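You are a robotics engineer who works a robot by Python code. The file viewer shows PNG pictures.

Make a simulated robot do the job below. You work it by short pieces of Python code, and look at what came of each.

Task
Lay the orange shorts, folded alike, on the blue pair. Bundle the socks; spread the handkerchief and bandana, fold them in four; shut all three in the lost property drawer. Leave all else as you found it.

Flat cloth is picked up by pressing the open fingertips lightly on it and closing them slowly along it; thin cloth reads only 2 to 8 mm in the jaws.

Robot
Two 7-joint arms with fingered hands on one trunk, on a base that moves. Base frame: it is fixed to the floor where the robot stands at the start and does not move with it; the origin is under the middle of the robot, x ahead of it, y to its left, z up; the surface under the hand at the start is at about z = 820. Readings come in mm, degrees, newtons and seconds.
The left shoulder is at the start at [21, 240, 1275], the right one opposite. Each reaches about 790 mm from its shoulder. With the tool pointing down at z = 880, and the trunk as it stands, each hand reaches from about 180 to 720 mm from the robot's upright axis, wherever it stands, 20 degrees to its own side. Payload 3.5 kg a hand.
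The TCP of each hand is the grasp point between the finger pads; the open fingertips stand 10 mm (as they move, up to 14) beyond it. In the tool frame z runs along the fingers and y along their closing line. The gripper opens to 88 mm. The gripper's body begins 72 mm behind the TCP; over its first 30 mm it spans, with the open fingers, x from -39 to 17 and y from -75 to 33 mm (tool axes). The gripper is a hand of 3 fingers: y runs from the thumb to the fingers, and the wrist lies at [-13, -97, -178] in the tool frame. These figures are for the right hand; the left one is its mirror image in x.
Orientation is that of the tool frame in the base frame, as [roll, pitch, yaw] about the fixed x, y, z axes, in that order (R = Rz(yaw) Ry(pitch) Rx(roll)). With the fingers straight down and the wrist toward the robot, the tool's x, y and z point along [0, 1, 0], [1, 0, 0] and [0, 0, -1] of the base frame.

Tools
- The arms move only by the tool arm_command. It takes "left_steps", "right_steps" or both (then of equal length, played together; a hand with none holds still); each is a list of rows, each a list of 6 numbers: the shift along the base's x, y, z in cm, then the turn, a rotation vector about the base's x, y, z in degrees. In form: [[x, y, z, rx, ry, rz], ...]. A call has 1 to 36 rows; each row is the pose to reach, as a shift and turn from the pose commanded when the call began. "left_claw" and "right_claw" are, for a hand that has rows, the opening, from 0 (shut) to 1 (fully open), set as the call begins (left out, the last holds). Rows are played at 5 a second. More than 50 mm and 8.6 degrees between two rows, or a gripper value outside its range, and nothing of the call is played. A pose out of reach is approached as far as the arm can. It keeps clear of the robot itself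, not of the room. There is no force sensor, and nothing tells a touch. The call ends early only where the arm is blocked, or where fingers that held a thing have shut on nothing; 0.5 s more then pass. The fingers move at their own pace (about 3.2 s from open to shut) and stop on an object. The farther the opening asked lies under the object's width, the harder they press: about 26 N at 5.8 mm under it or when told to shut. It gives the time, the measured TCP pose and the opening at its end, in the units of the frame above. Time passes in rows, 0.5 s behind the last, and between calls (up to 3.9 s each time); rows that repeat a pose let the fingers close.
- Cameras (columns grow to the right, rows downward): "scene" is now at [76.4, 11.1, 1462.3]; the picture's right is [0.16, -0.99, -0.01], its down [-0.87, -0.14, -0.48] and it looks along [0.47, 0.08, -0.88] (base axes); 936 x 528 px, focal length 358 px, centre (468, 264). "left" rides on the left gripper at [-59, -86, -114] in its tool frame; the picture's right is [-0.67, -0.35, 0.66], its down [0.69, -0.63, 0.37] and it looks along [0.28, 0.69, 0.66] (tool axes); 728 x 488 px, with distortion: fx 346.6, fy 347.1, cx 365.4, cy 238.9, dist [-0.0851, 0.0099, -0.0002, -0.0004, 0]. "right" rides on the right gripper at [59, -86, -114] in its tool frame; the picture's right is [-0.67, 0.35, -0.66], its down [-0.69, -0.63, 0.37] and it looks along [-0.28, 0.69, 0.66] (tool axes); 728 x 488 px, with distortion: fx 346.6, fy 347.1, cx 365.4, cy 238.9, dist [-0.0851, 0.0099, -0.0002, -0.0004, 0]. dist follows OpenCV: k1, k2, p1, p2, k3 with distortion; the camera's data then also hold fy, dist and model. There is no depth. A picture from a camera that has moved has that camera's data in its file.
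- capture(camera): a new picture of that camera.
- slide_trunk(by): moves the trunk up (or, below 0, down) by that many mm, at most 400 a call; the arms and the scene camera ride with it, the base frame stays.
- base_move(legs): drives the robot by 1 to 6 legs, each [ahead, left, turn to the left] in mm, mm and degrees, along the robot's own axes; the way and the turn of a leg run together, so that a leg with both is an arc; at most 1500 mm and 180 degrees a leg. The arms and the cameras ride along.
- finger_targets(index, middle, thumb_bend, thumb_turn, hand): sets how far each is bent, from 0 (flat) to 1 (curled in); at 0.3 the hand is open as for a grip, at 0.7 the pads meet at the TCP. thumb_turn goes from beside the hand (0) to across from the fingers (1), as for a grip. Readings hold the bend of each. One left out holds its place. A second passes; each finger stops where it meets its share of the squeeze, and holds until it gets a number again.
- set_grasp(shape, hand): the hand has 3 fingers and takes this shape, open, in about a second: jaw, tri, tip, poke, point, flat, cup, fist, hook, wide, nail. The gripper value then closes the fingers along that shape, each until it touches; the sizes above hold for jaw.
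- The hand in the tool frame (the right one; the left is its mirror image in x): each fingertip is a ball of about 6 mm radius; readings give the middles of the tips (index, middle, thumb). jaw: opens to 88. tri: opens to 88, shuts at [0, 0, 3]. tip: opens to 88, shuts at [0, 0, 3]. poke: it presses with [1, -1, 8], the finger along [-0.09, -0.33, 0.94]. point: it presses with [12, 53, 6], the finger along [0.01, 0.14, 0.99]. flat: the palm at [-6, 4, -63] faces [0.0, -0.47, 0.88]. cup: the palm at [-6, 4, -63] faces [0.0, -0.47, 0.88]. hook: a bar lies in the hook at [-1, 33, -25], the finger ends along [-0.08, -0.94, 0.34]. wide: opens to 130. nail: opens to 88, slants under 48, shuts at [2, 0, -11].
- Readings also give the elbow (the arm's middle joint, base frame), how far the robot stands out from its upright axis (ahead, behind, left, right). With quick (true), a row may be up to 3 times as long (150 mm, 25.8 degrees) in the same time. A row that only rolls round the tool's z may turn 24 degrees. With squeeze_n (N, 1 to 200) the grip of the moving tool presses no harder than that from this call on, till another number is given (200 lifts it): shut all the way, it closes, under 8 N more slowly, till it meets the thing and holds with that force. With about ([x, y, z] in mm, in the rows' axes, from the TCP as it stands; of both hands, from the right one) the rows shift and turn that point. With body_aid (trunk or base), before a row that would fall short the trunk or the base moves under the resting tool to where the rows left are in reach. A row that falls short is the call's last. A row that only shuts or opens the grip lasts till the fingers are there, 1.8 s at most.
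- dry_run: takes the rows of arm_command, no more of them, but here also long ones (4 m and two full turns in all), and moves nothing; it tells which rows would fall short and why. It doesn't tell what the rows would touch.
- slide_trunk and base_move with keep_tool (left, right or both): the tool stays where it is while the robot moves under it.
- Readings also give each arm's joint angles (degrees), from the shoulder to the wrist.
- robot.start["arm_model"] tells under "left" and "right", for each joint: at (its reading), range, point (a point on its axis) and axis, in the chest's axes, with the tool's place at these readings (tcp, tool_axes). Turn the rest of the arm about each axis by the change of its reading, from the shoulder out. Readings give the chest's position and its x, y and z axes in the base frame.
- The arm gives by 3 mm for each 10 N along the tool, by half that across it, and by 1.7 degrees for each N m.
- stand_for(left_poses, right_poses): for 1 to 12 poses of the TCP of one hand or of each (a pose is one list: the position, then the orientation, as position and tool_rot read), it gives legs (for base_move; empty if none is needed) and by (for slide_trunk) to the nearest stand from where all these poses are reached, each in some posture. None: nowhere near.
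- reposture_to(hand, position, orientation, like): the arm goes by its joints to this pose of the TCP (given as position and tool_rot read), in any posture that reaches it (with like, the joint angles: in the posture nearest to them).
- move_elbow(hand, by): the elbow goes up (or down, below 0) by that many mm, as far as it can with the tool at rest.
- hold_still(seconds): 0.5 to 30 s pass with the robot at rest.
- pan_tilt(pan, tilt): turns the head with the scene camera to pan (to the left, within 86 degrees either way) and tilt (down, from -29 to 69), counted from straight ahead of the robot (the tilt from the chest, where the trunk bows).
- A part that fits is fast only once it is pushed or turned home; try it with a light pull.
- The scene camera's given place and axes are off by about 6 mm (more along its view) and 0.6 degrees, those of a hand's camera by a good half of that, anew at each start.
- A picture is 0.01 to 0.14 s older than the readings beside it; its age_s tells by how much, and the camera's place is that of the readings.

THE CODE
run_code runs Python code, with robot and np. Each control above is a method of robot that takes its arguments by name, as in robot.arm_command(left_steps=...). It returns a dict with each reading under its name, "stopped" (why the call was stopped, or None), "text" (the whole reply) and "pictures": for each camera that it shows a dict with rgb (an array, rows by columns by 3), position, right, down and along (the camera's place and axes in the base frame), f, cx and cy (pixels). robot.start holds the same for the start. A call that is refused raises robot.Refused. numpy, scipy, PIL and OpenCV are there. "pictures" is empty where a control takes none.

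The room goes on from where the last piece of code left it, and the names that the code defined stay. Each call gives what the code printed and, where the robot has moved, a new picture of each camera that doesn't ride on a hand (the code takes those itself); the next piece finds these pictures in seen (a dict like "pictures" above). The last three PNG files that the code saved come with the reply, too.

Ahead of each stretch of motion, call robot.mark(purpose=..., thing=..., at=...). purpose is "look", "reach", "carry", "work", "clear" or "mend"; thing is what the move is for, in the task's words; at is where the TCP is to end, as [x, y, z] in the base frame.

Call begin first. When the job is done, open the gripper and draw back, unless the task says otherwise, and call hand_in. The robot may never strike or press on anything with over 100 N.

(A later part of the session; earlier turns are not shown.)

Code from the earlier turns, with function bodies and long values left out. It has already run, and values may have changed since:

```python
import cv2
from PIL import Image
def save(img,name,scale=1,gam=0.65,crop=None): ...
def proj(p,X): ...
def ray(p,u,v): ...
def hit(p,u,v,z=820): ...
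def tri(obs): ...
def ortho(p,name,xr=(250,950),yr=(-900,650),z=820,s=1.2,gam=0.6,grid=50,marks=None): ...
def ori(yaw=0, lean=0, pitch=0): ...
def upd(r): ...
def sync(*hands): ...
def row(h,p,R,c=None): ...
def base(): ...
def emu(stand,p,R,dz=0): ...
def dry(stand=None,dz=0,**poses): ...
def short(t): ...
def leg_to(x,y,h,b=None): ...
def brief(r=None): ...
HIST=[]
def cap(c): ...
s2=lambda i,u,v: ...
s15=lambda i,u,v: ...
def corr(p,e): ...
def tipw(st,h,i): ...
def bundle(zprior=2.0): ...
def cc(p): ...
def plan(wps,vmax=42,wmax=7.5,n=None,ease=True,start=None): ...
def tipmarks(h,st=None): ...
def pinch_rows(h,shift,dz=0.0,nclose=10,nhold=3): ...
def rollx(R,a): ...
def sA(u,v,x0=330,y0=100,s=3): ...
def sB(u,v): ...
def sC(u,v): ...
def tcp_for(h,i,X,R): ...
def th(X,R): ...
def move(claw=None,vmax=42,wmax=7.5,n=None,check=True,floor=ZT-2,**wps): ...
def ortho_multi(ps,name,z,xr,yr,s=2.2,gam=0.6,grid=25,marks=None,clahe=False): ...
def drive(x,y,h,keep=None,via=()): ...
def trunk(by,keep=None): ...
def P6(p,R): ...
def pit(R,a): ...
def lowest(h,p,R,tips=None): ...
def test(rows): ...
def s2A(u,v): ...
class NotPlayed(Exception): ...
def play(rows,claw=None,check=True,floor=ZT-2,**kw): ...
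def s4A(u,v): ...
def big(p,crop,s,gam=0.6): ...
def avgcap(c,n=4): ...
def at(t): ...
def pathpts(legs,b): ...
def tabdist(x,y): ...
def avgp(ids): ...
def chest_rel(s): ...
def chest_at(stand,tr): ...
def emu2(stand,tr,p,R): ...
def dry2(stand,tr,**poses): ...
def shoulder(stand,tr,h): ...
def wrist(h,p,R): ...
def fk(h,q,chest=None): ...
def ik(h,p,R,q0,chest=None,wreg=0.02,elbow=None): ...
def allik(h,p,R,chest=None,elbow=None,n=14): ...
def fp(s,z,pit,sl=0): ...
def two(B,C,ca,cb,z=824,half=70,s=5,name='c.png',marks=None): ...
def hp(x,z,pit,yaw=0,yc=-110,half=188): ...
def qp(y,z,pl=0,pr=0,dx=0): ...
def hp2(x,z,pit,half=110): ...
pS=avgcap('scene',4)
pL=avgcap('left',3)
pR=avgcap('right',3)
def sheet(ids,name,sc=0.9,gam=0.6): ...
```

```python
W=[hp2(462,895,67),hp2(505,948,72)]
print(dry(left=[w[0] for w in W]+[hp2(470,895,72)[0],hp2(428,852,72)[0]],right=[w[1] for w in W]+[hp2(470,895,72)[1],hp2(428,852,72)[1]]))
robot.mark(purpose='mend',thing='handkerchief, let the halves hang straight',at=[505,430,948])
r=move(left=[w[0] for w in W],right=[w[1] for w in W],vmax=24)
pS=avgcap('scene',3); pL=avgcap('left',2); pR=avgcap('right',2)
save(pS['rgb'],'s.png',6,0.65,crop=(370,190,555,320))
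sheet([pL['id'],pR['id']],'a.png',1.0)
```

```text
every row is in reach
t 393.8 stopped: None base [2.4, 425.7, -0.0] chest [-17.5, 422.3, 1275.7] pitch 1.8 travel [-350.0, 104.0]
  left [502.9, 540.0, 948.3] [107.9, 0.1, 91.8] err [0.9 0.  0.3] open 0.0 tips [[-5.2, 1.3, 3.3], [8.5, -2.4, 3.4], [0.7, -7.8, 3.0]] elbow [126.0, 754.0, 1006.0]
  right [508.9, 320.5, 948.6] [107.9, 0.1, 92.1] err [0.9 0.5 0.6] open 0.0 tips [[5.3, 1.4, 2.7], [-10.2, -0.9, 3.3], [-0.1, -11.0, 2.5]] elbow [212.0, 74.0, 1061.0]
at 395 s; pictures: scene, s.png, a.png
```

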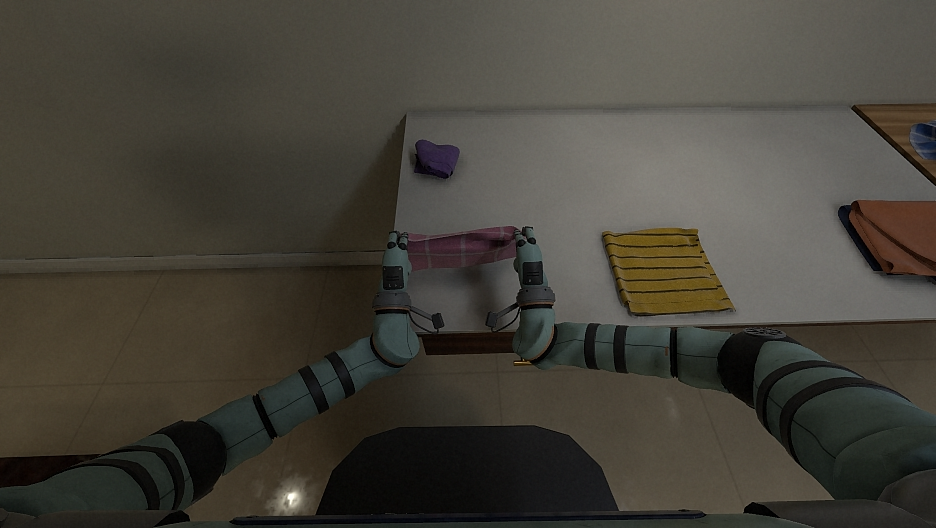

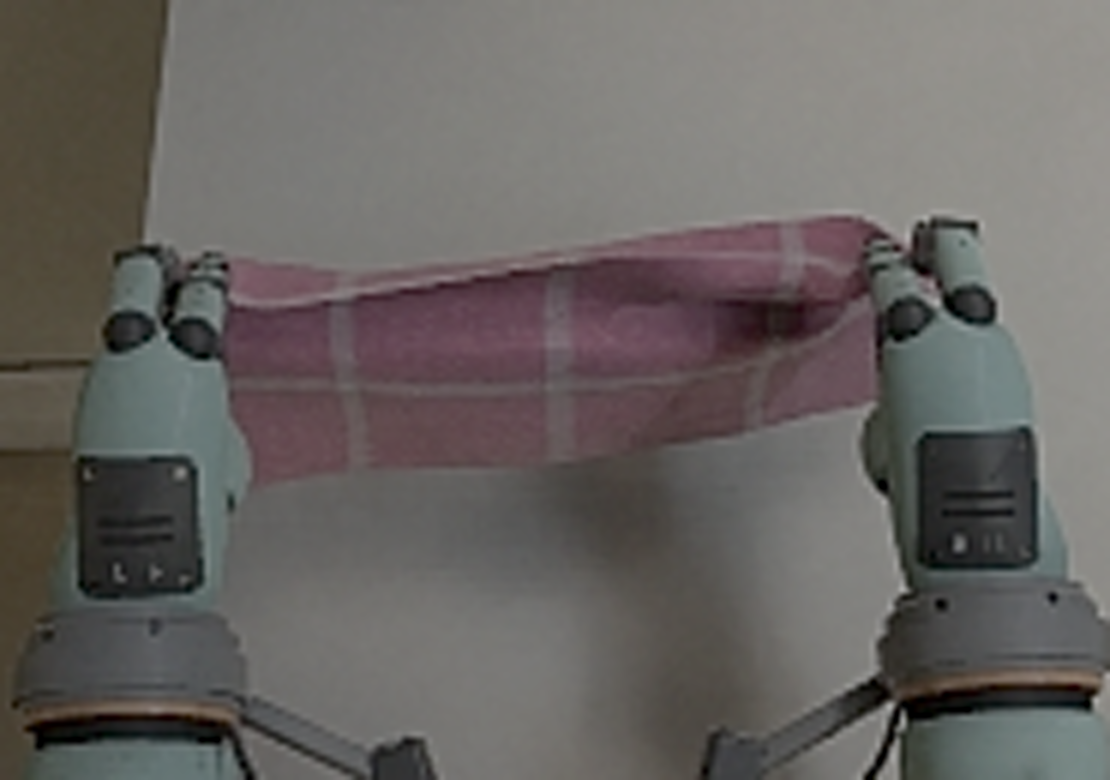

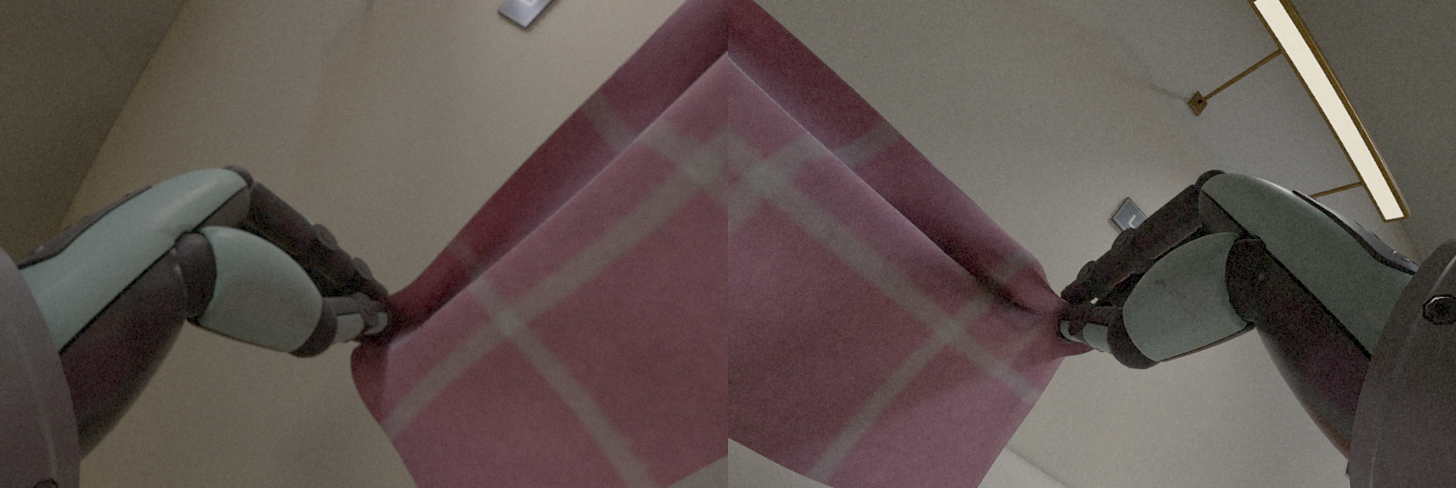

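```python
def S(u,v): return (cc(pS),370+u/6,190+v/6)
L=lambda u,v:(cc(pL),u,v); Rr=lambda u,v:(cc(pR),u-728,v)
for nm,o in dict(q_mid=[L(706,170),Rr(765,180),S(558,390)],
  q_left=[L(508,322),S(348,385)], q_right=[Rr(948,332),S(762,362)],
  top_mid=[L(593,100),Rr(888,123),S(556,272)],
  kink_mid=[L(660,117),Rr(815,137)],
  neck_mid=[L(640,135),Rr(835,150)]).items():
    X,res=tri(o); print(nm,np.round(X),np.round(res,1))
# hem along scene rays
for nm,uv in dict(hem_l=(355,470),hem_m=(560,462),hem_r=(755,428)).items():
    print(nm,[np.round(hit(*S(*uv),z)) for z in (840,855,870)])
save(pL['rgb'],'l.png',1.6,0.5); save(pR['rgb'],'r.png',1.6,0.5)
```

```text
q_mid [491. 427. 905.] [[-1.9 -4.2]
 [-7.   1.4]
 [ 0.1 -0.3]]
q_left [492. 496. 906.] [[ 1.3 -1. ]
 [-0.3  0. ]]
q_right [500. 359. 907.] [[-2.2 -1.7]
 [ 0.5  0. ]]
top_mid [506. 425. 947.] [[-4.9 -0.2]
 [-5.4 -0.2]
 [ 1.1 -0. ]]
kink_mid [486. 425. 922.] [[-2.5 -2. ]
 [-2.4  2. ]]
neck_mid [503. 426. 926.] [[-3.3 -2.8]
 [-3.3  2.8]]
hem_l [array([503., 499., 840.]), array([493., 497., 855.]), array([483., 495., 870.])]
hem_m [array([506., 427., 840.]), array([496., 427., 855.]), array([486., 426., 870.])]
hem_r [array([520., 357., 840.]), array([509., 358., 855.]), array([499., 360., 870.])]
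at 395 s; pictures: l.png, r.png
```

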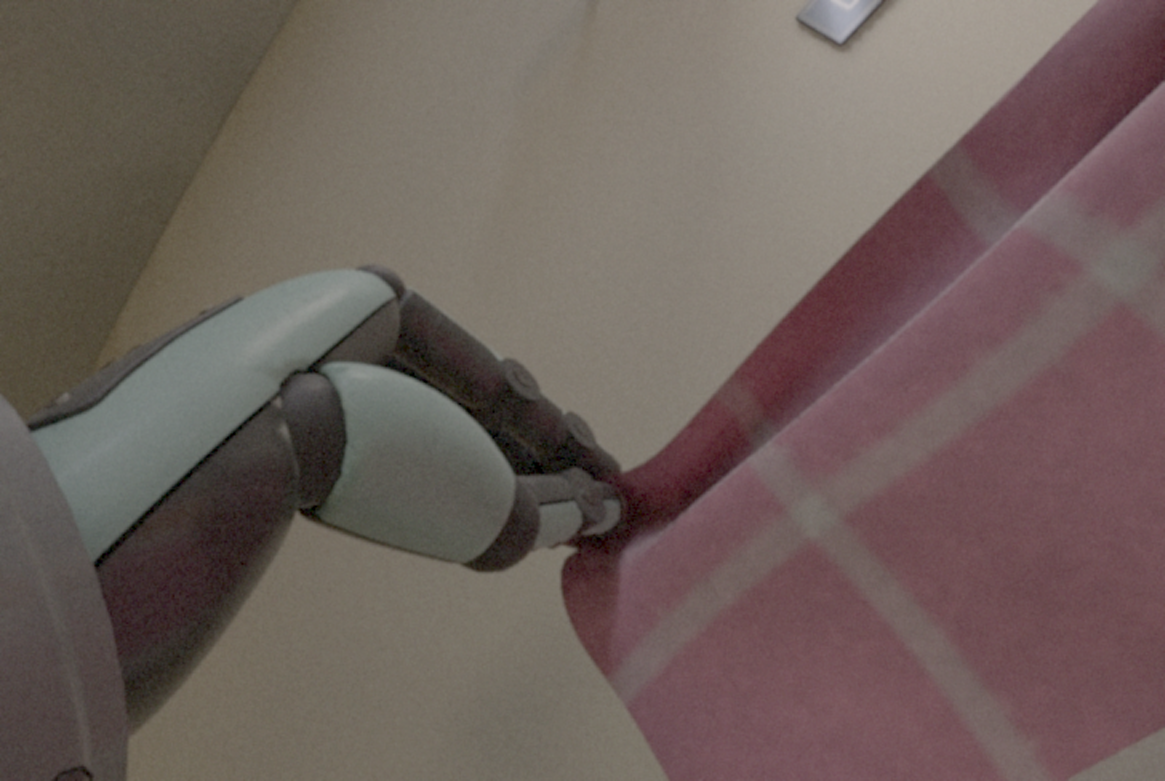

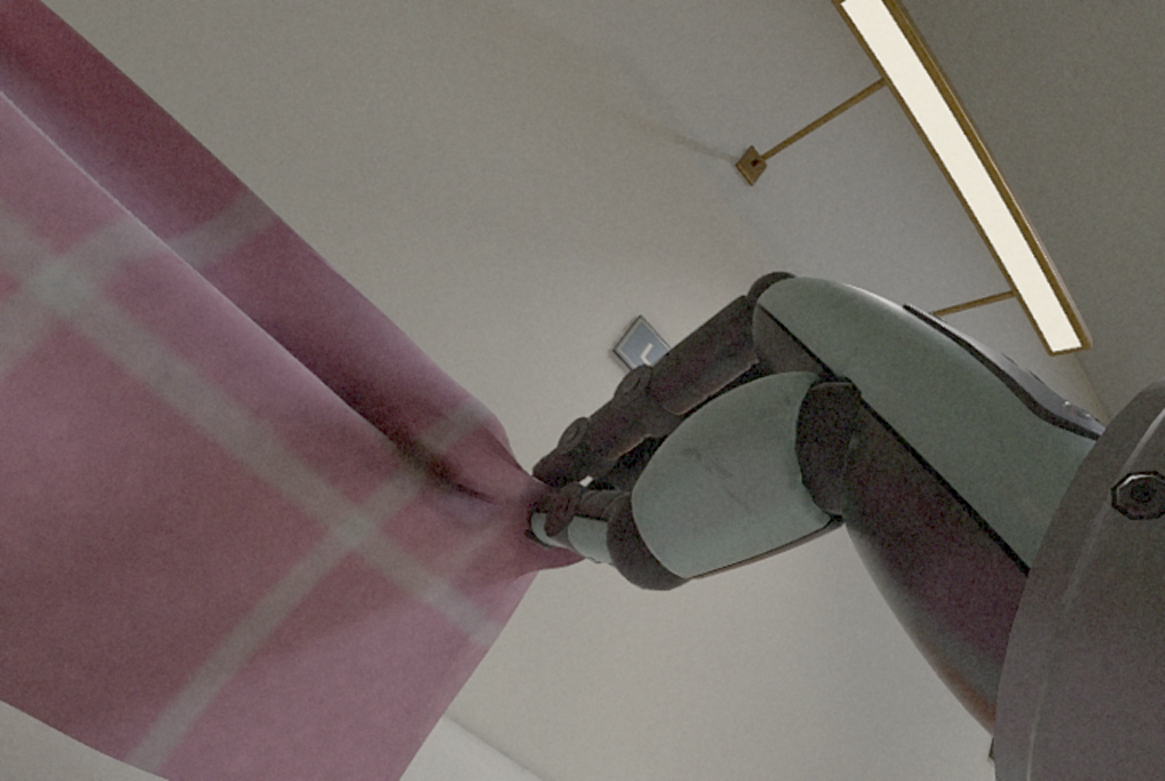

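```python
for p in HIST[100:256]:
    if p['cam']=='scene':
        st=p['st']; print(p['id'],st['time_s'],np.round(st['left_position']),st['left_opening'],np.round(st['right_position']),st['right_opening'],st['robot x, y, heading'])
```

```text
101 137.2 [ 441.  162. 1173.] 0.0 [ 467.  -70. 1173.] 0.0 [-57.4, -52.7, 6.5]
104 144.6 [ 571. -529. 1175.] 0.0 [ 569. -763. 1175.] 0.0 [53.8, -682.8, -0.2]
107 150.3 [ 587. -521.  947.] 0.0 [ 582. -755.  947.] 0.0 [53.8, -682.8, -0.2]
110 150.3 [ 587. -521.  947.] 0.0 [ 582. -755.  947.] 0.0 [53.8, -682.8, -0.2]
113 156.0 [ 651. -522.  985.] 48.9 [ 647. -754.  985.] 48.7 [53.8, -682.8, -0.2]
124 169.2 [976. 548. 966.] 48.9 [875. 285. 986.] 48.7 [593.7, 811.8, -54.9]
127 169.2 [976. 548. 966.] 48.9 [875. 285. 986.] 48.7 [593.7, 811.8, -54.9]
134 177.8 [891. 491. 892.] 0.0 [760. 234. 892.] 0.0 [593.7, 811.8, -54.9]
137 179.5 [857. 512. 838.] 0.0 [727. 252. 839.] 0.0 [593.8, 811.8, -54.9]
140 184.6 [968. 545. 964.] 50.1 [701. 238. 889.] 49.0 [593.7, 811.8, -54.9]
143 187.1 [983. 665. 968.] 50.1 [714. 244. 832.] 48.7 [593.7, 811.8, -54.9]
146 191.9 [983. 663. 968.] 50.1 [748. 269. 898.] 0.0 [593.7, 811.8, -54.9]
148 195.5 [984. 664. 968.] 50.1 [858. 499. 867.] 0.0 [593.7, 811.8, -54.9]
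151 205.2 [855. 373. 893.] 57.3 [592. 339. 989.] 35.8 [593.7, 811.8, -54.9]
157 211.6 [856. 461. 902.] 0.0 [593. 339. 989.] 35.8 [593.7, 811.8, -54.9]
160 213.2 [856. 522. 872.] 0.0 [593. 340. 989.] 35.8 [593.7, 811.8, -54.9]
163 219.5 [903. 610. 964.] 31.9 [593. 340. 989.] 35.8 [593.8, 811.8, -54.9]
166 229.3 [ 481. -460.  964.] 31.9 [ 326. -841.  988.] 35.8 [113.7, -417.7, -28.0]
169 238.2 [ 879. -450. 1120.] 36.8 [ 700. -528. 1129.] 35.8 [172.2, -438.3, -27.1]
172 241.2 [ 877. -450.  923.] 36.8 [ 698. -527.  933.] 35.8 [172.2, -438.3, -27.1]
181 249.0 [ 939. -477.  879.] 0.0 [ 753. -502.  878.] 0.0 [172.2, -438.3, -27.1]
189 259.0 [ 939. -477.  879.] 0.0 [ 765. -498.  884.] 0.0 [172.2, -438.3, -27.2]
194 259.0 [ 939. -477.  879.] 0.0 [ 765. -498.  884.] 0.0 [172.2, -438.3, -27.2]
195 259.0 [ 939. -477.  879.] 0.0 [ 765. -498.  884.] 0.0 [172.2, -438.3, -27.2]
196 259.0 [ 939. -477.  879.] 0.0 [ 765. -498.  884.] 0.0 [172.2, -438.3, -27.2]
197 259.0 [ 939. -477.  879.] 0.0 [ 765. -498.  884.] 0.0 [172.2, -438.3, -27.2]
203 263.2 [ 938. -477.  879.] 0.0 [ 756. -493.  830.] 45.1 [172.2, -438.3, -27.2]
205 266.0 [ 938. -477.  879.] 0.0 [ 756. -492.  830.] 0.0 [172.2, -438.4, -27.2]
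208 270.0 [ 826. -242.  997.] 0.0 [ 752. -471.  988.] 0.0 [172.2, -438.3, -27.1]
211 277.1 [ 827. -250.  998.] 0.0 [ 751. -478.  988.] 0.0 [174.2, -124.9, -0.5]
214 283.5 [ 771.   25. 1243.] 0.0 [ 766. -261. 1243.] 0.0 [174.2, -125.0, -0.5]
215 283.5 [ 771.   25. 1243.] 0.0 [ 766. -261. 1243.] 0.0 [174.2, -125.0, -0.5]
216 283.5 [ 771.   25. 1243.] 0.0 [ 766. -261. 1243.] 0.0 [174.2, -125.0, -0.5]
217 283.5 [ 771.   25. 1243.] 0.0 [ 766. -261. 1243.] 0.0 [174.2, -125.0, -0.5]
220 290.6 [443.  35. 864.] 0.0 [ 444. -278.  864.] 0.0 [174.2, -125.0, -0.5]
225 296.1 [425.  74. 932.] 37.0 [ 449. -321.  933.] 36.7 [174.2, -124.9, -0.5]
228 300.1 [741. 101. 848.] 37.8 [ 782. -276.  848.] 38.8 [174.2, -124.9, -0.5]
231 303.7 [734.  99. 832.] 0.0 [ 774. -275.  831.] 0.0 [174.2, -125.0, -0.5]
234 306.5 [620.  80. 977.] 0.0 [ 659. -281.  978.] 0.0 [174.2, -125.0, -0.5]
237 311.7 [450.  70. 867.] 0.0 [ 489. -306.  867.] 0.0 [103.5, -138.9, -0.8]
238 311.7 [450.  70. 867.] 0.0 [ 489. -306.  867.] 0.0 [103.5, -138.9, -0.8]
239 311.7 [450.  70. 867.] 0.0 [ 489. -306.  867.] 0.0 [103.5, -138.9, -0.8]
240 311.7 [450.  70. 867.] 0.0 [ 489. -306.  867.] 0.0 [103.5, -138.9, -0.8]
241 311.7 [450.  70. 867.] 0.0 [ 489. -306.  867.] 0.0 [103.5, -138.9, -0.8]
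244 315.0 [616.  87. 947.] 0.0 [ 657. -287.  947.] 0.0 [103.6, -138.9, -0.8]
247 318.6 [451.  70. 852.] 0.0 [ 492. -305.  852.] 0.0 [103.5, -138.9, -0.8]
248 318.6 [451.  70. 852.] 0.0 [ 492. -305.  852.] 0.0 [103.5, -138.9, -0.8]
249 318.6 [451.  70. 852.] 0.0 [ 492. -305.  852.] 0.0 [103.5, -138.9, -0.8]
252 322.5 [407. 120. 917.] 35.8 [ 460. -364.  917.] 35.4 [103.6, -138.9, -0.8]
253 322.5 [407. 120. 917.] 35.8 [ 460. -364.  917.] 35.4 [103.6, -138.9, -0.8]
254 322.5 [407. 120. 917.] 35.8 [ 460. -364.  917.] 35.4 [103.6, -138.9, -0.8]
at 395 s; pictures: none, as the robot has not moved
```

```python
sc=[p for p in HIST[:102] if p['cam']=='scene']
print([(p['id'],p['st']['time_s']) for p in sc])
ortho_multi([sc[0],HIST[225],HIST[286]],'a.png',823,(360,700),(270,600),s=1.6,gam=0.7)
ortho_multi([HIST[220],HIST[225]],'b.png',823,(340,900),(-380,180),s=1.4,gam=0.7)
ortho_multi([HIST[254],HIST[267],HIST[279]],'c.png',823,(340,740),(-380,180),s=1.0,gam=0.7)
```

```text
[(0, 0.0), (3, 0.0), (4, 11.4), (7, 14.5), (14, 18.9), (15, 22.2), (18, 24.4), (21, 37.3), (24, 37.3), (27, 39.8), (30, 42.2), (33, 45.7), (36, 49.2), (39, 53.3), (45, 60.3), (48, 62.1), (50, 62.1), (53, 65.1), (56, 71.1), (58, 73.7), (62, 81.8), (65, 85.7), (68, 90.5), (71, 98.6), (72, 101.7), (81, 109.8), (84, 112.6), (87, 116.0), (90, 120.8), (93, 120.8), (96, 125.5), (101, 137.2)]
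at 395 s; pictures: a.png, b.png, c.png
```

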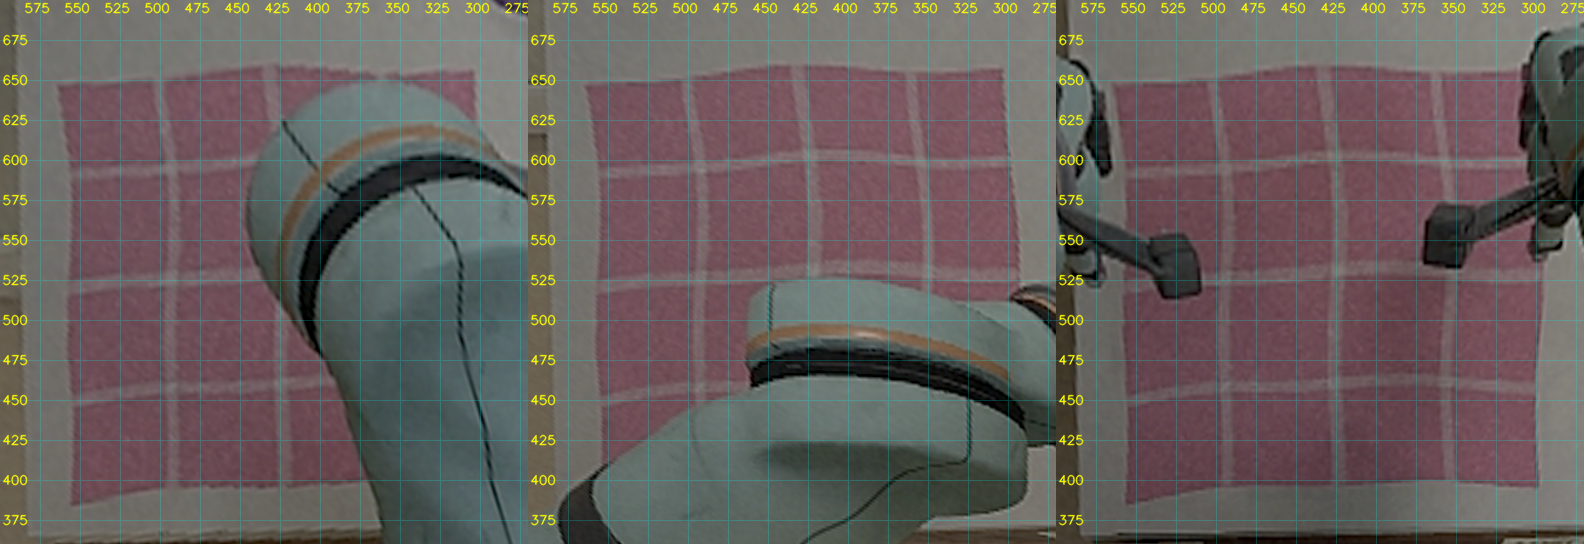

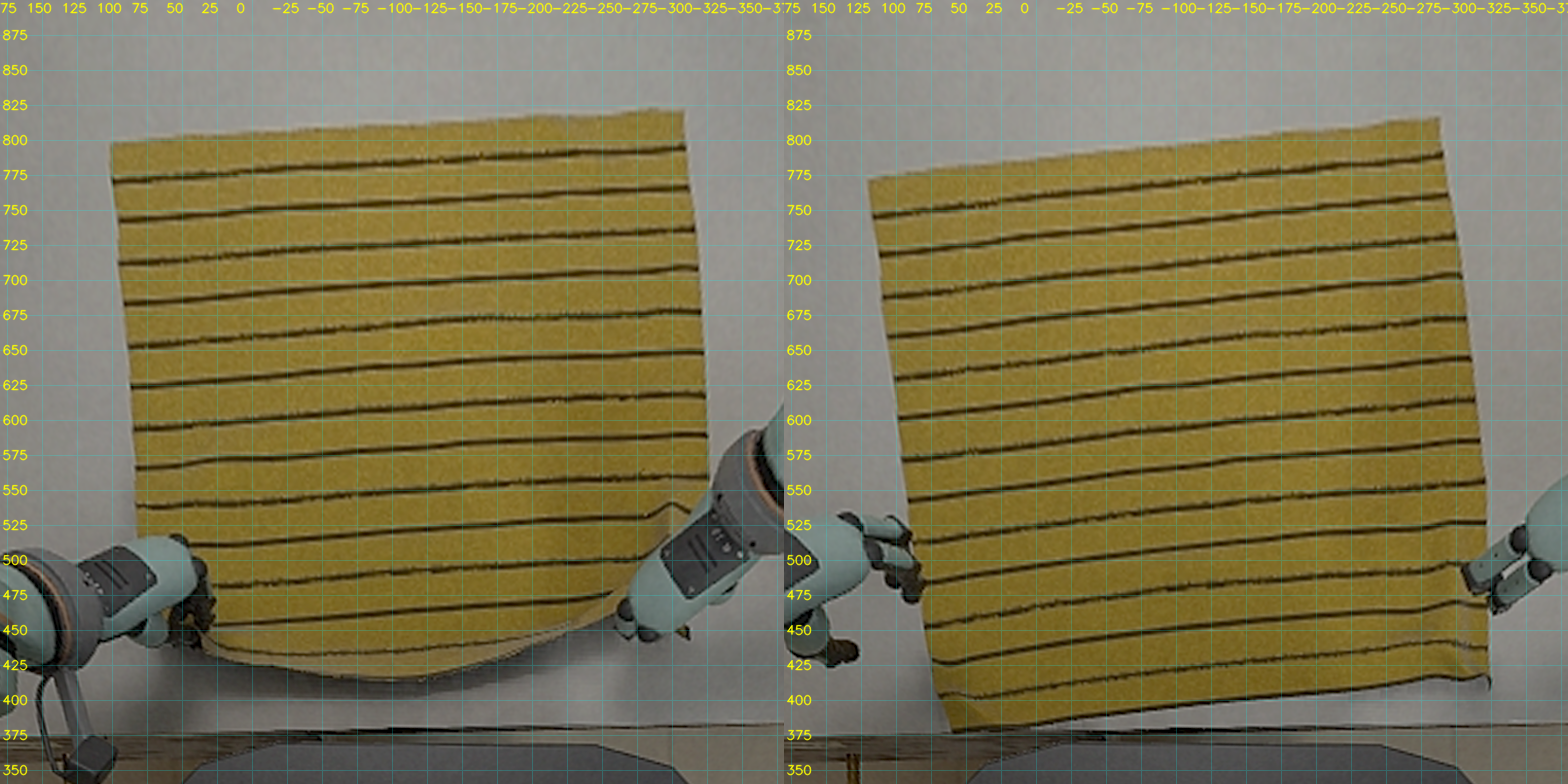

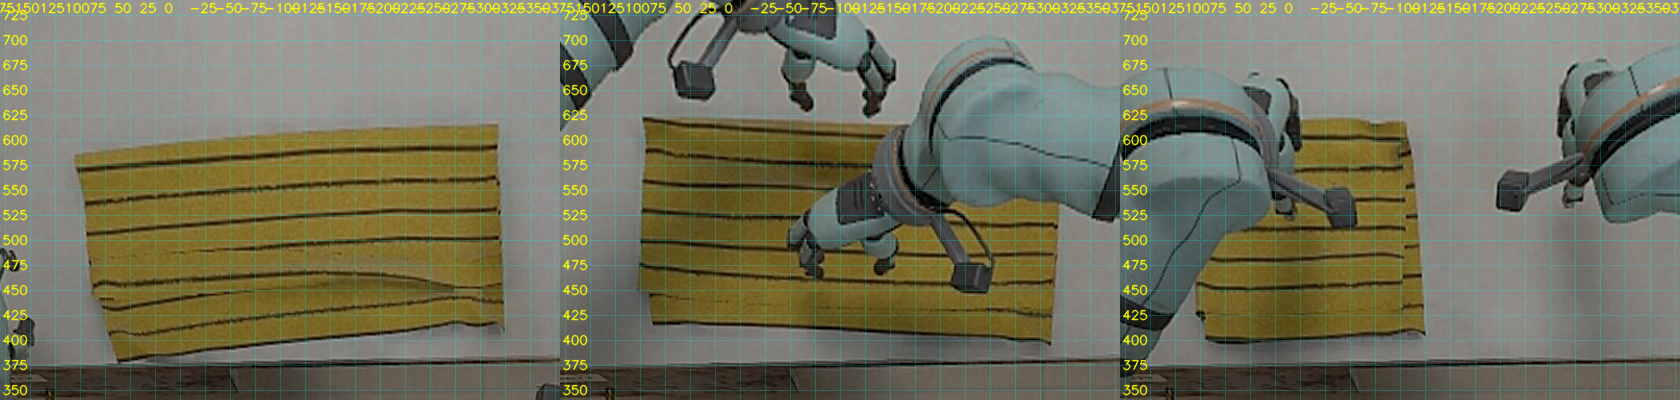

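```python
for pe in (-20,-30,-40):
    W=[hp2(462,948,48),hp2(428,940,20),hp2(440,915,5),hp2(482,875,pe*0.55),hp2(522,843,pe)]
    rows=plan(dict(left=[w[0] for w in W],right=[w[1] for w in W]),vmax=20,wmax=7.5)
    print(pe,len(rows['left']),dry(**rows))
```

```text
-20 16 every row is in reach
-30 16 every row is in reach
-40 16 every row is in reach
at 395 s; pictures: scene
```

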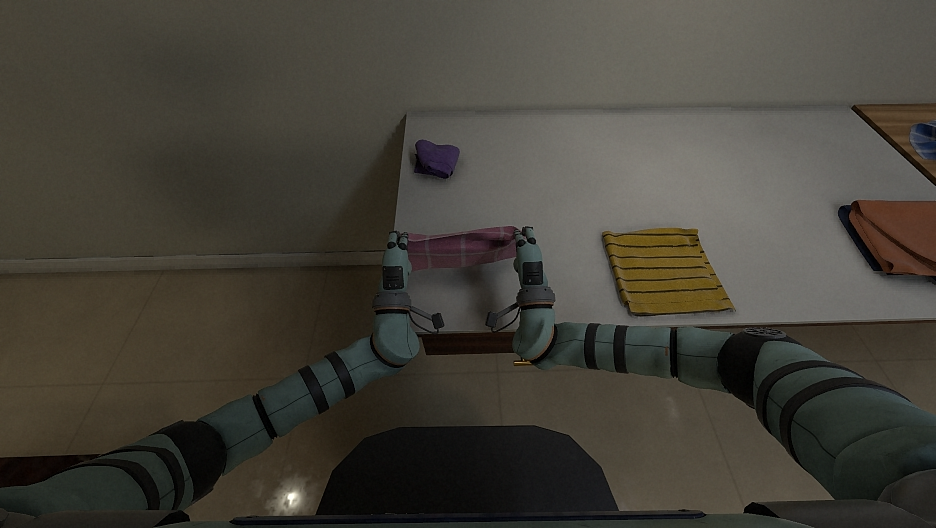

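```python
pe=-35
W=[hp2(462,948,48),hp2(428,940,20),hp2(440,915,5),hp2(482,875,pe*0.55),hp2(524,844,pe)]
robot.mark(purpose='work',thing='handkerchief, first fold: lay both halves down evenly',at=[524,430,844])
r=move(left=[w[0] for w in W],right=[w[1] for w in W],vmax=20)
pS=avgcap('scene',3); pL=avgcap('left',2); pR=avgcap('right',2)
ortho_multi([pS,pL,pR],'o.png',826,(360,620),(270,600),s=1.7,gam=0.6)
sheet([pL['id'],pR['id']],'a.png',1.0)
```

```text
t 399.0 stopped: None base [2.4, 425.7, -0.0] chest [-15.6, 422.3, 1276.0] pitch 1.9 travel [-350.0, 104.0]
  left [521.2, 539.5, 843.8] [-145.1, -0.1, 91.9] err [ 0.2 -0.5 -0.2] open 0.0 tips [[-4.5, 4.0, 4.0], [10.1, -1.4, 4.2], [-1.1, -3.3, 1.5]] elbow [276.0, 656.0, 1099.0]
  right [527.2, 320.1, 843.9] [-145.2, 0.2, 92.1] err [ 0.2  0.1 -0.1] open 0.0 tips [[5.3, 1.4, 2.7], [-9.7, -1.1, 3.7], [0.9, -8.9, 2.3]] elbow [306.0, 184.0, 1144.0]
at 399 s; pictures: scene, o.png, a.png
```

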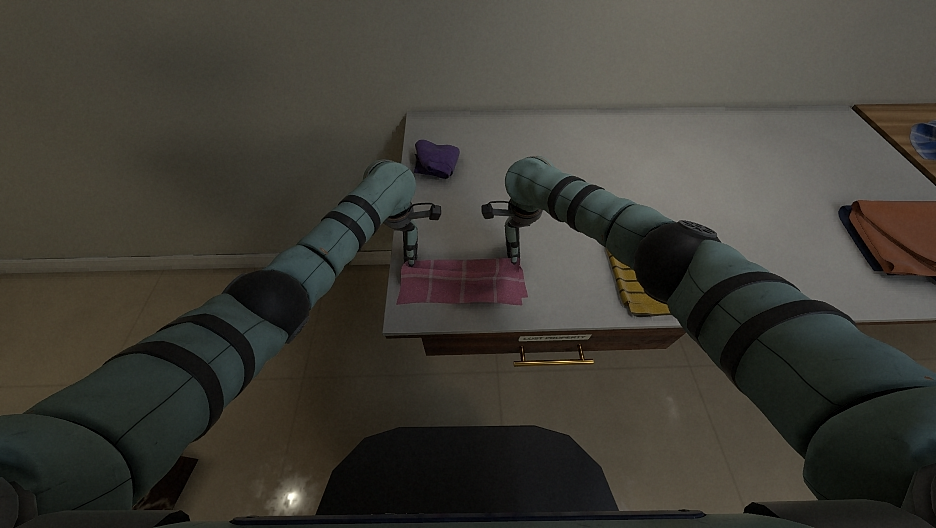

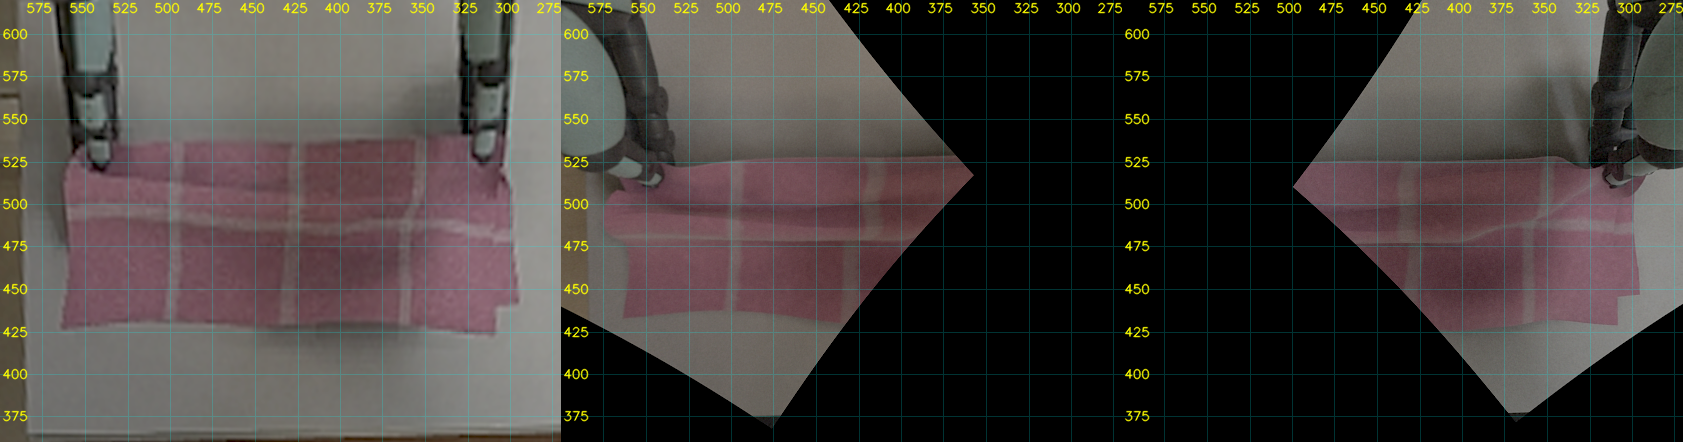

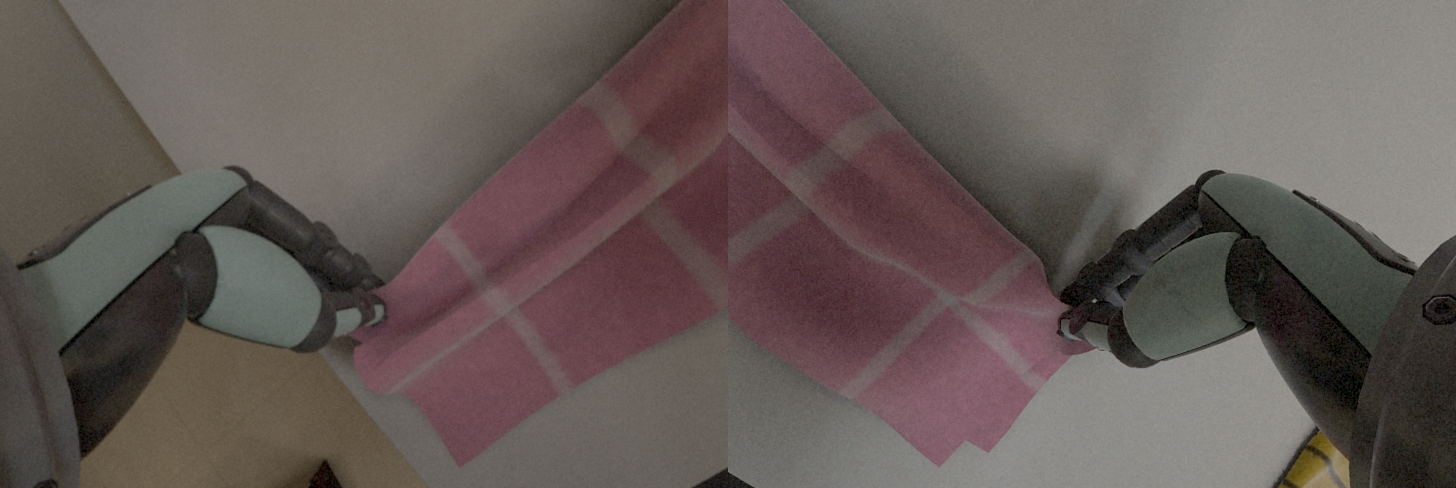

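```python
robot.mark(purpose='clear',thing='handkerchief',at=[560,430,915])
def seq(zs): return dict(left=[z[0] for z in zs],right=[z[1] for z in zs])
zs=[hp2(525,845,-35),hp2(526,847,-34),hp2(528,849,-33),hp2(531,851,-32),hp2(535,853,-31),hp2(540,856,-30,112),hp2(548,863,-28,118),hp2(556,876,-25,128),hp2(562,893,-21,140),hp2(565,908,-17,149),hp2(565,915,-15,152)]
r=play(seq(zs),claw=dict(left=0.45,right=0.45))
pS=avgcap('scene',3); pL=avgcap('left',2); pR=avgcap('right',2)
ortho_multi([pS,pL,pR],'o.png',826,(360,620),(270,600),s=1.7,gam=0.6)
sheet([pL['id'],pR['id']],'a.png',1.0)
```

```text
t 401.9 stopped: None base [2.4, 425.7, -0.0] chest [-15.8, 422.2, 1276.0] pitch 1.9 travel [-350.0, 104.0]
  left [561.1, 582.4, 915.1] [-164.9, 0.0, 91.8] err [-0.9  0.4  0.1] open 38.8 tips [[-5.5, 25.9, 2.9], [9.1, 26.4, 2.8], [0.1, -27.3, 2.6]] elbow [254.0, 719.0, 1081.0]
  right [567.8, 277.4, 915.2] [-165.0, -0.1, 92.2] err [-0.2 -0.6  0.2] open 39.8 tips [[5.1, 25.0, 3.0], [-8.2, 26.3, 3.6], [0.5, -27.3, 1.3]] elbow [297.0, 85.0, 1164.0]
at 402 s; pictures: scene, o.png, a.png
```

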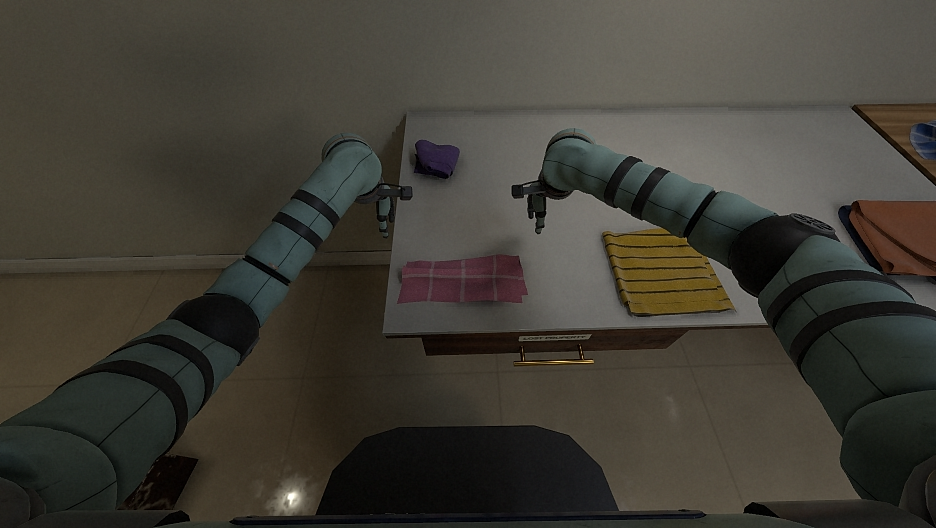

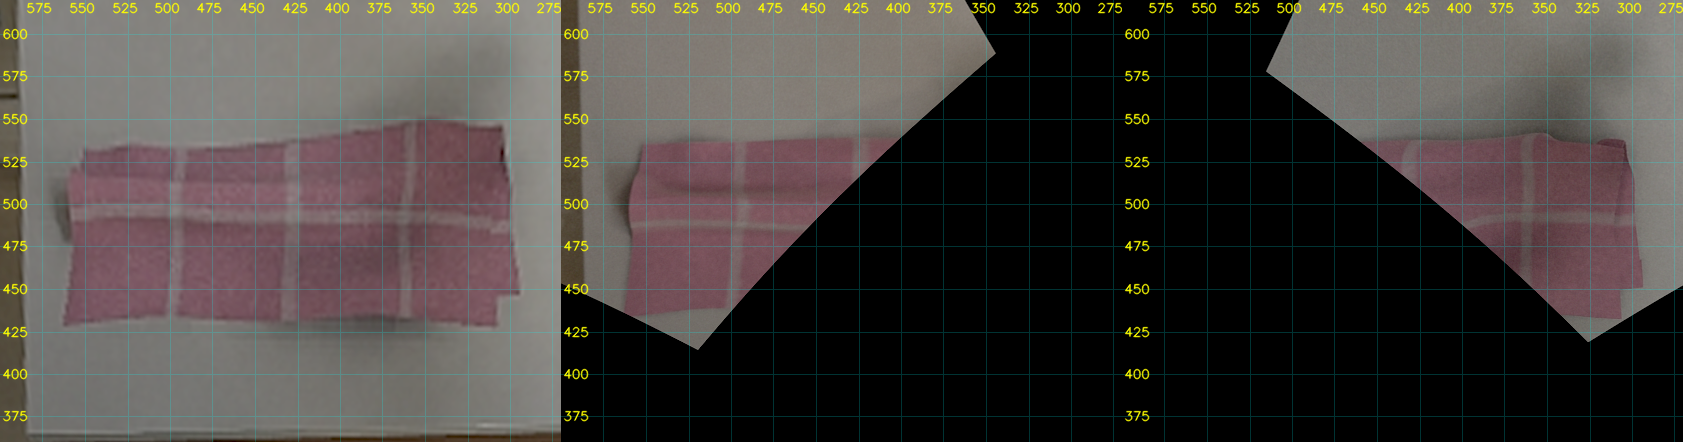

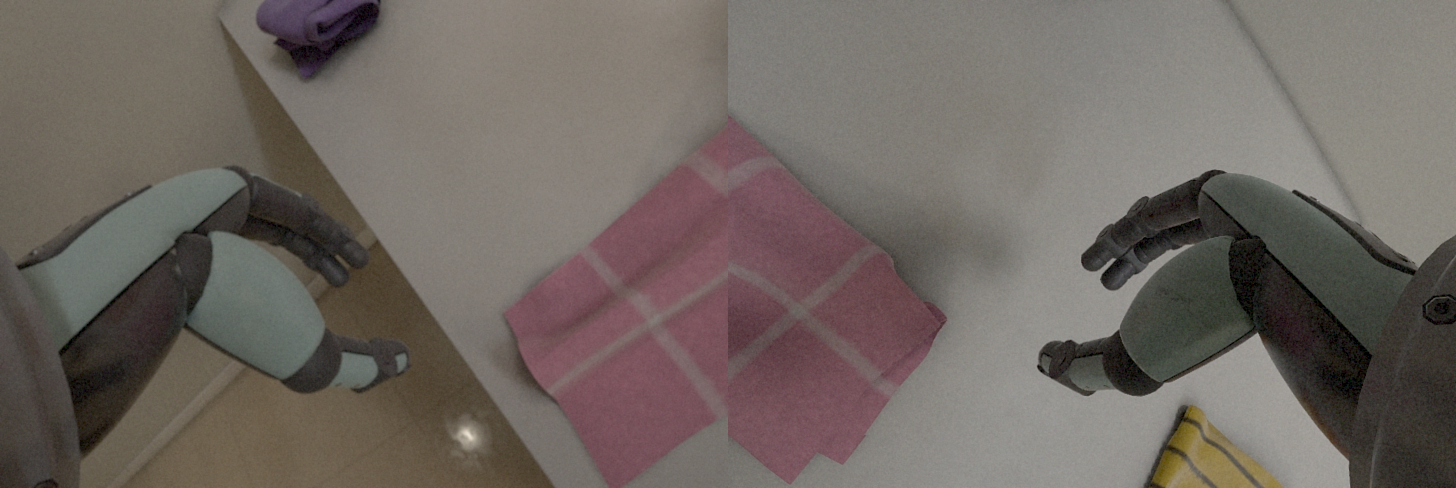

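```python
crop=(385,240,545,320)
save(pS['rgb'],'s.png',9,0.65,crop=crop)
save(pL['rgb'],'l.png',3,0.55,crop=(470,100,728,488)); save(pR['rgb'],'r.png',3,0.55,crop=(0,100,258,488))
```

```text
at 402 s; pictures: s.png, l.png, r.png
```

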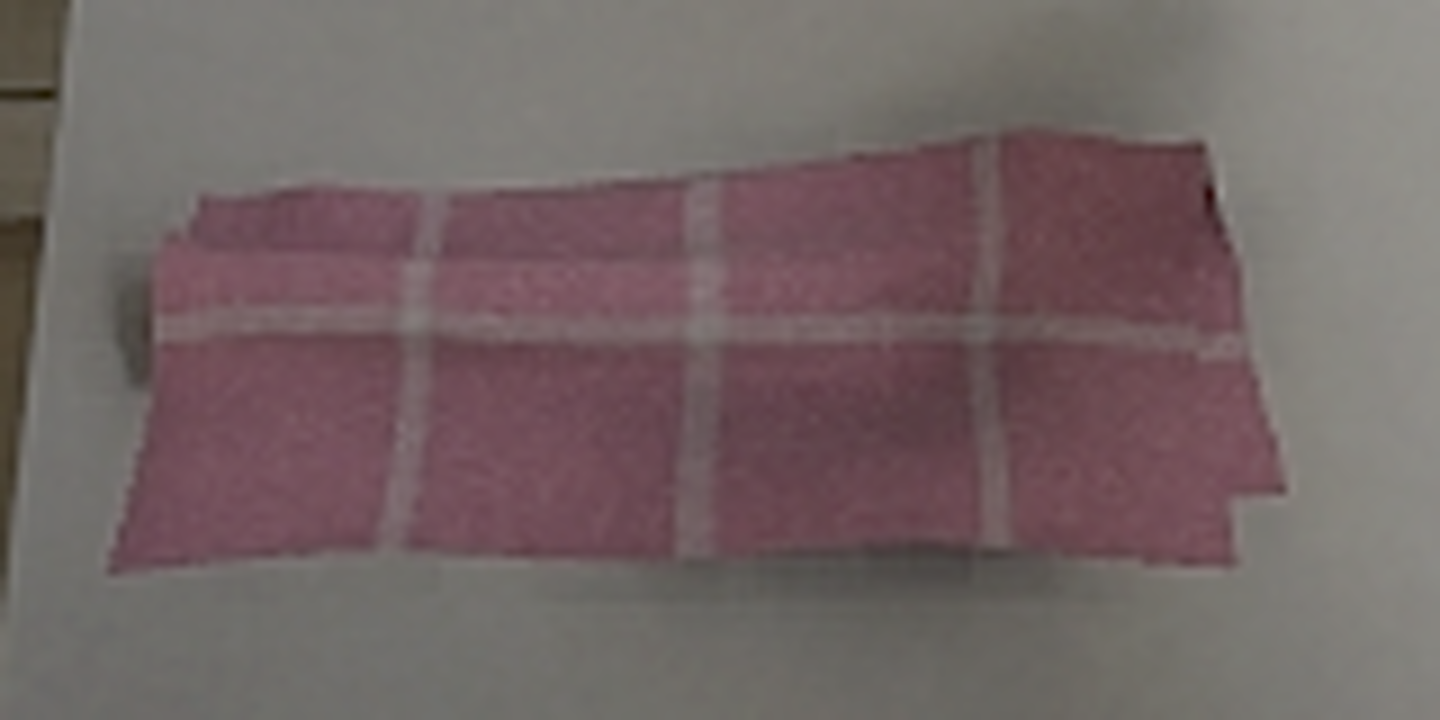

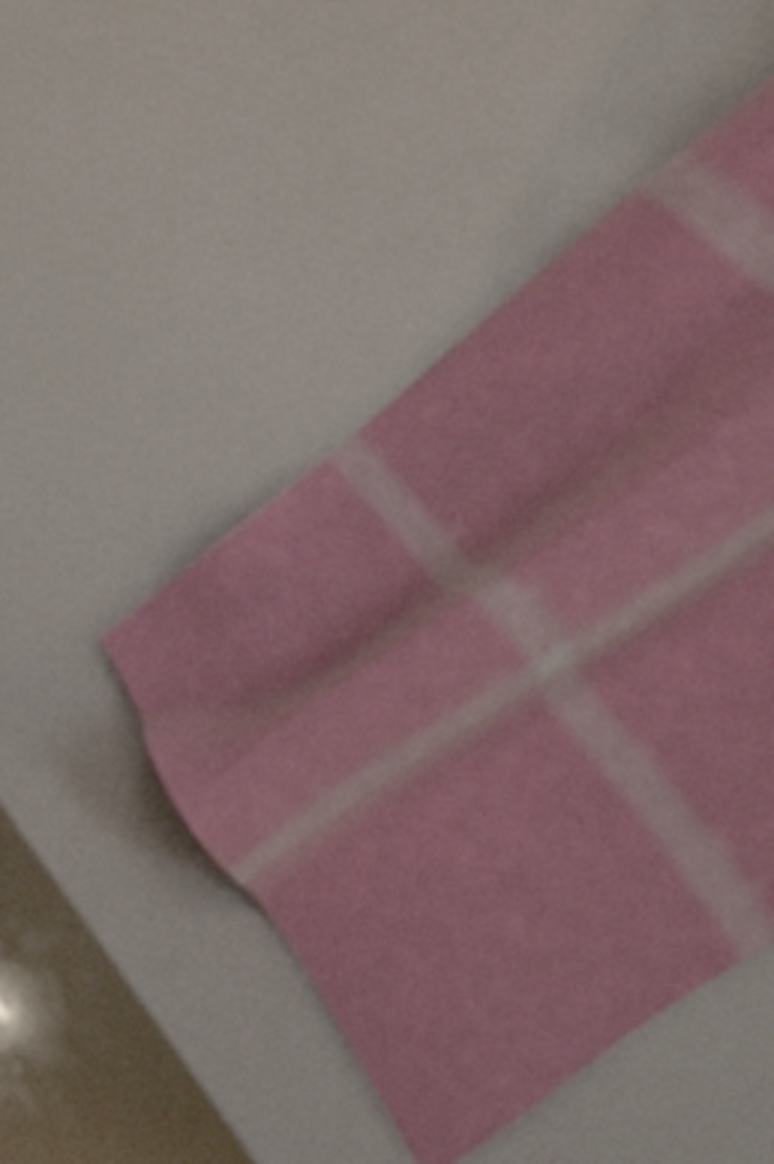

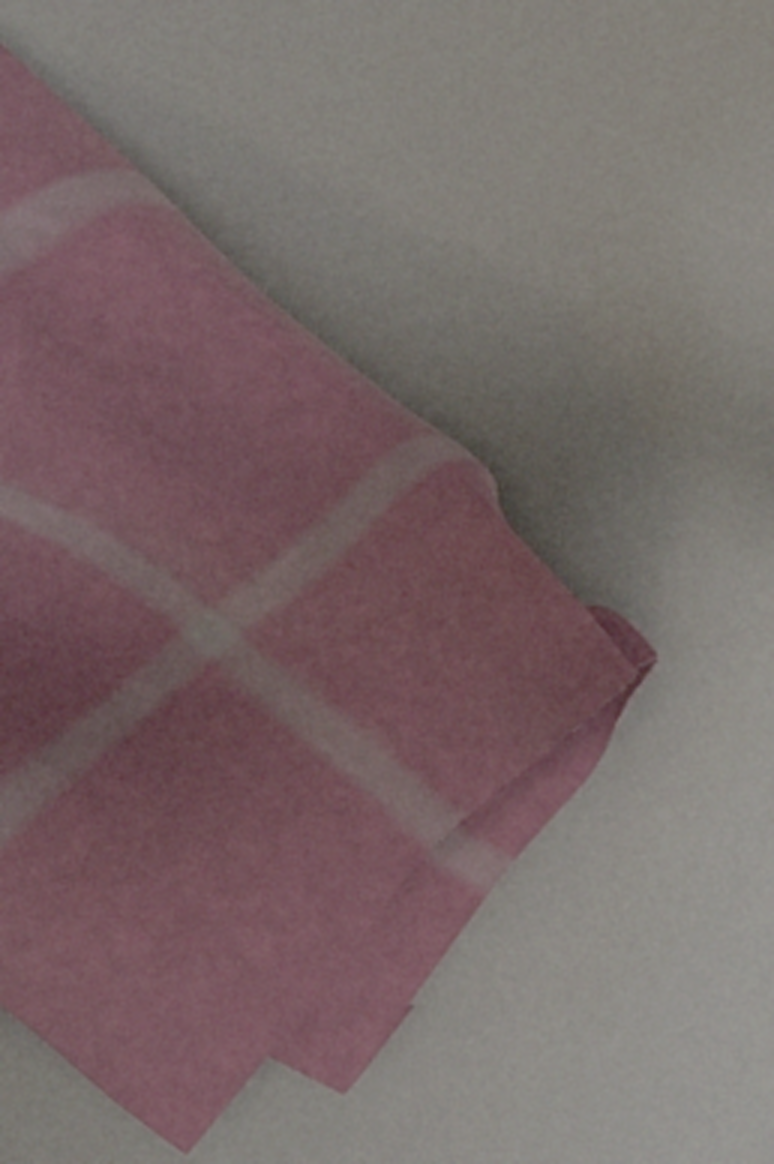

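```python
S=lambda u,v:(cc(pS),385+u/9-0.44,240+v/9-0.44)
L=lambda u,v:(cc(pL),470+u/3-0.33,100+v/3-0.33); Rr=lambda u,v:(cc(pR),u/3-0.33,100+v/3-0.33)
for nm,o in dict(qL=[L(550,662),S(416,322)],qLedge=[L(240,875),S(155,330)],crL=[L(103,640),S(198,198)],cr1=[L(345,450),S(436,194)],crM=[L(665,175),Rr(150,190),S(703,180)],
   hem1=[L(750,955),S(393,548)],cornL=[L(428,1175),S(108,574)],kinkL=[L(505,600),S(420,262)],
   qR=[Rr(212,637),S(984,326)],qRedge=[Rr(455,840),S(1203,338)],qRbot=[Rr(500,875),S(1247,346)],cr3=[Rr(470,452),S(990,135)],crR=[Rr(640,668),S(1203,142)],cornTop=[Rr(187,1155),S(1238,568)],cornBot=[Rr(346,1093),S(1288,492)]).items():
    X,res=tri(o); print(nm,np.round(X),np.round(np.abs(res).max(),1))
```

```text
qL [489. 496. 835.] 0.4
qLedge [488. 557. 834.] 0.1
crL [535. 552. 821.] 0.1
cr1 [536. 494. 820.] 0.0
crM [537. 426. 826.] 3.5
hem1 [437. 501. 820.] 2.1
cornL [432. 564. 820.] 0.1
kinkL [501. 495. 843.] 0.8
qR [492. 362. 827.] 0.3
qRedge [491. 309. 823.] 0.6
qRbot [491. 298. 819.] 0.5
cr3 [541. 357. 835.] 2.5
crR [532. 308. 846.] 0.2
cornTop [431. 306. 820.] 0.7
cornBot [450. 293. 821.] 0.3
at 402 s; pictures: none, as the robot has not moved
```

```python
robot.mark(purpose='mend',thing='handkerchief, press the hump flat',at=[489,528,831])
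R0_=ori(0,0,0)
wl=[(np.array([520,545,890.]),ori(0,0,-5)),(np.array([491,529,862.]),R0_)]
wr=[(np.array([528,312,890.]),ori(0,0,-5)),(np.array([502,327,862.]),R0_)]
a=plan(dict(left=wl,right=wr),vmax=22,wmax=5)
b=plan(dict(left=[(np.array([489,528,831.]),R0_)],right=[(np.array([501,328,831.]),R0_)]),vmax=8,start={h:a[h][-1] for h in a})
r=play({h:a[h]+b[h] for h in a},claw=dict(left=0.15,right=0.15))
pS=avgcap('scene',3); pL=avgcap('left',2); pR=avgcap('right',2)
ortho_multi([pS,pL,pR],'o.png',823,(360,620),(270,600),s=1.7,gam=0.6)
sheet([pL['id'],pR['id']],'a.png',1.0)
```

```text
t 405.6 stopped: None base [2.4, 425.7, -0.0] chest [-17.5, 422.2, 1275.6] pitch 1.8 travel [-350.0, 104.0]
  left [489.1, 528.3, 831.1] [-179.9, -0.2, 90.0] err [0.1 0.3 0.1] open 14.4 tips [[-4.8, 12.1, 2.8], [8.0, 13.3, 2.9], [-0.1, -13.0, 1.9]] elbow [173.0, 728.0, 1020.0]
  right [501.1, 328.1, 831.4] [179.9, 0.1, 90.0] err [0.1 0.1 0.4] open 12.5 tips [[5.8, 11.9, 2.7], [-9.4, 12.9, 3.4], [-0.1, -13.3, 2.8]] elbow [256.0, 85.1, 1100.0]
at 406 s; pictures: scene, o.png, a.png
```

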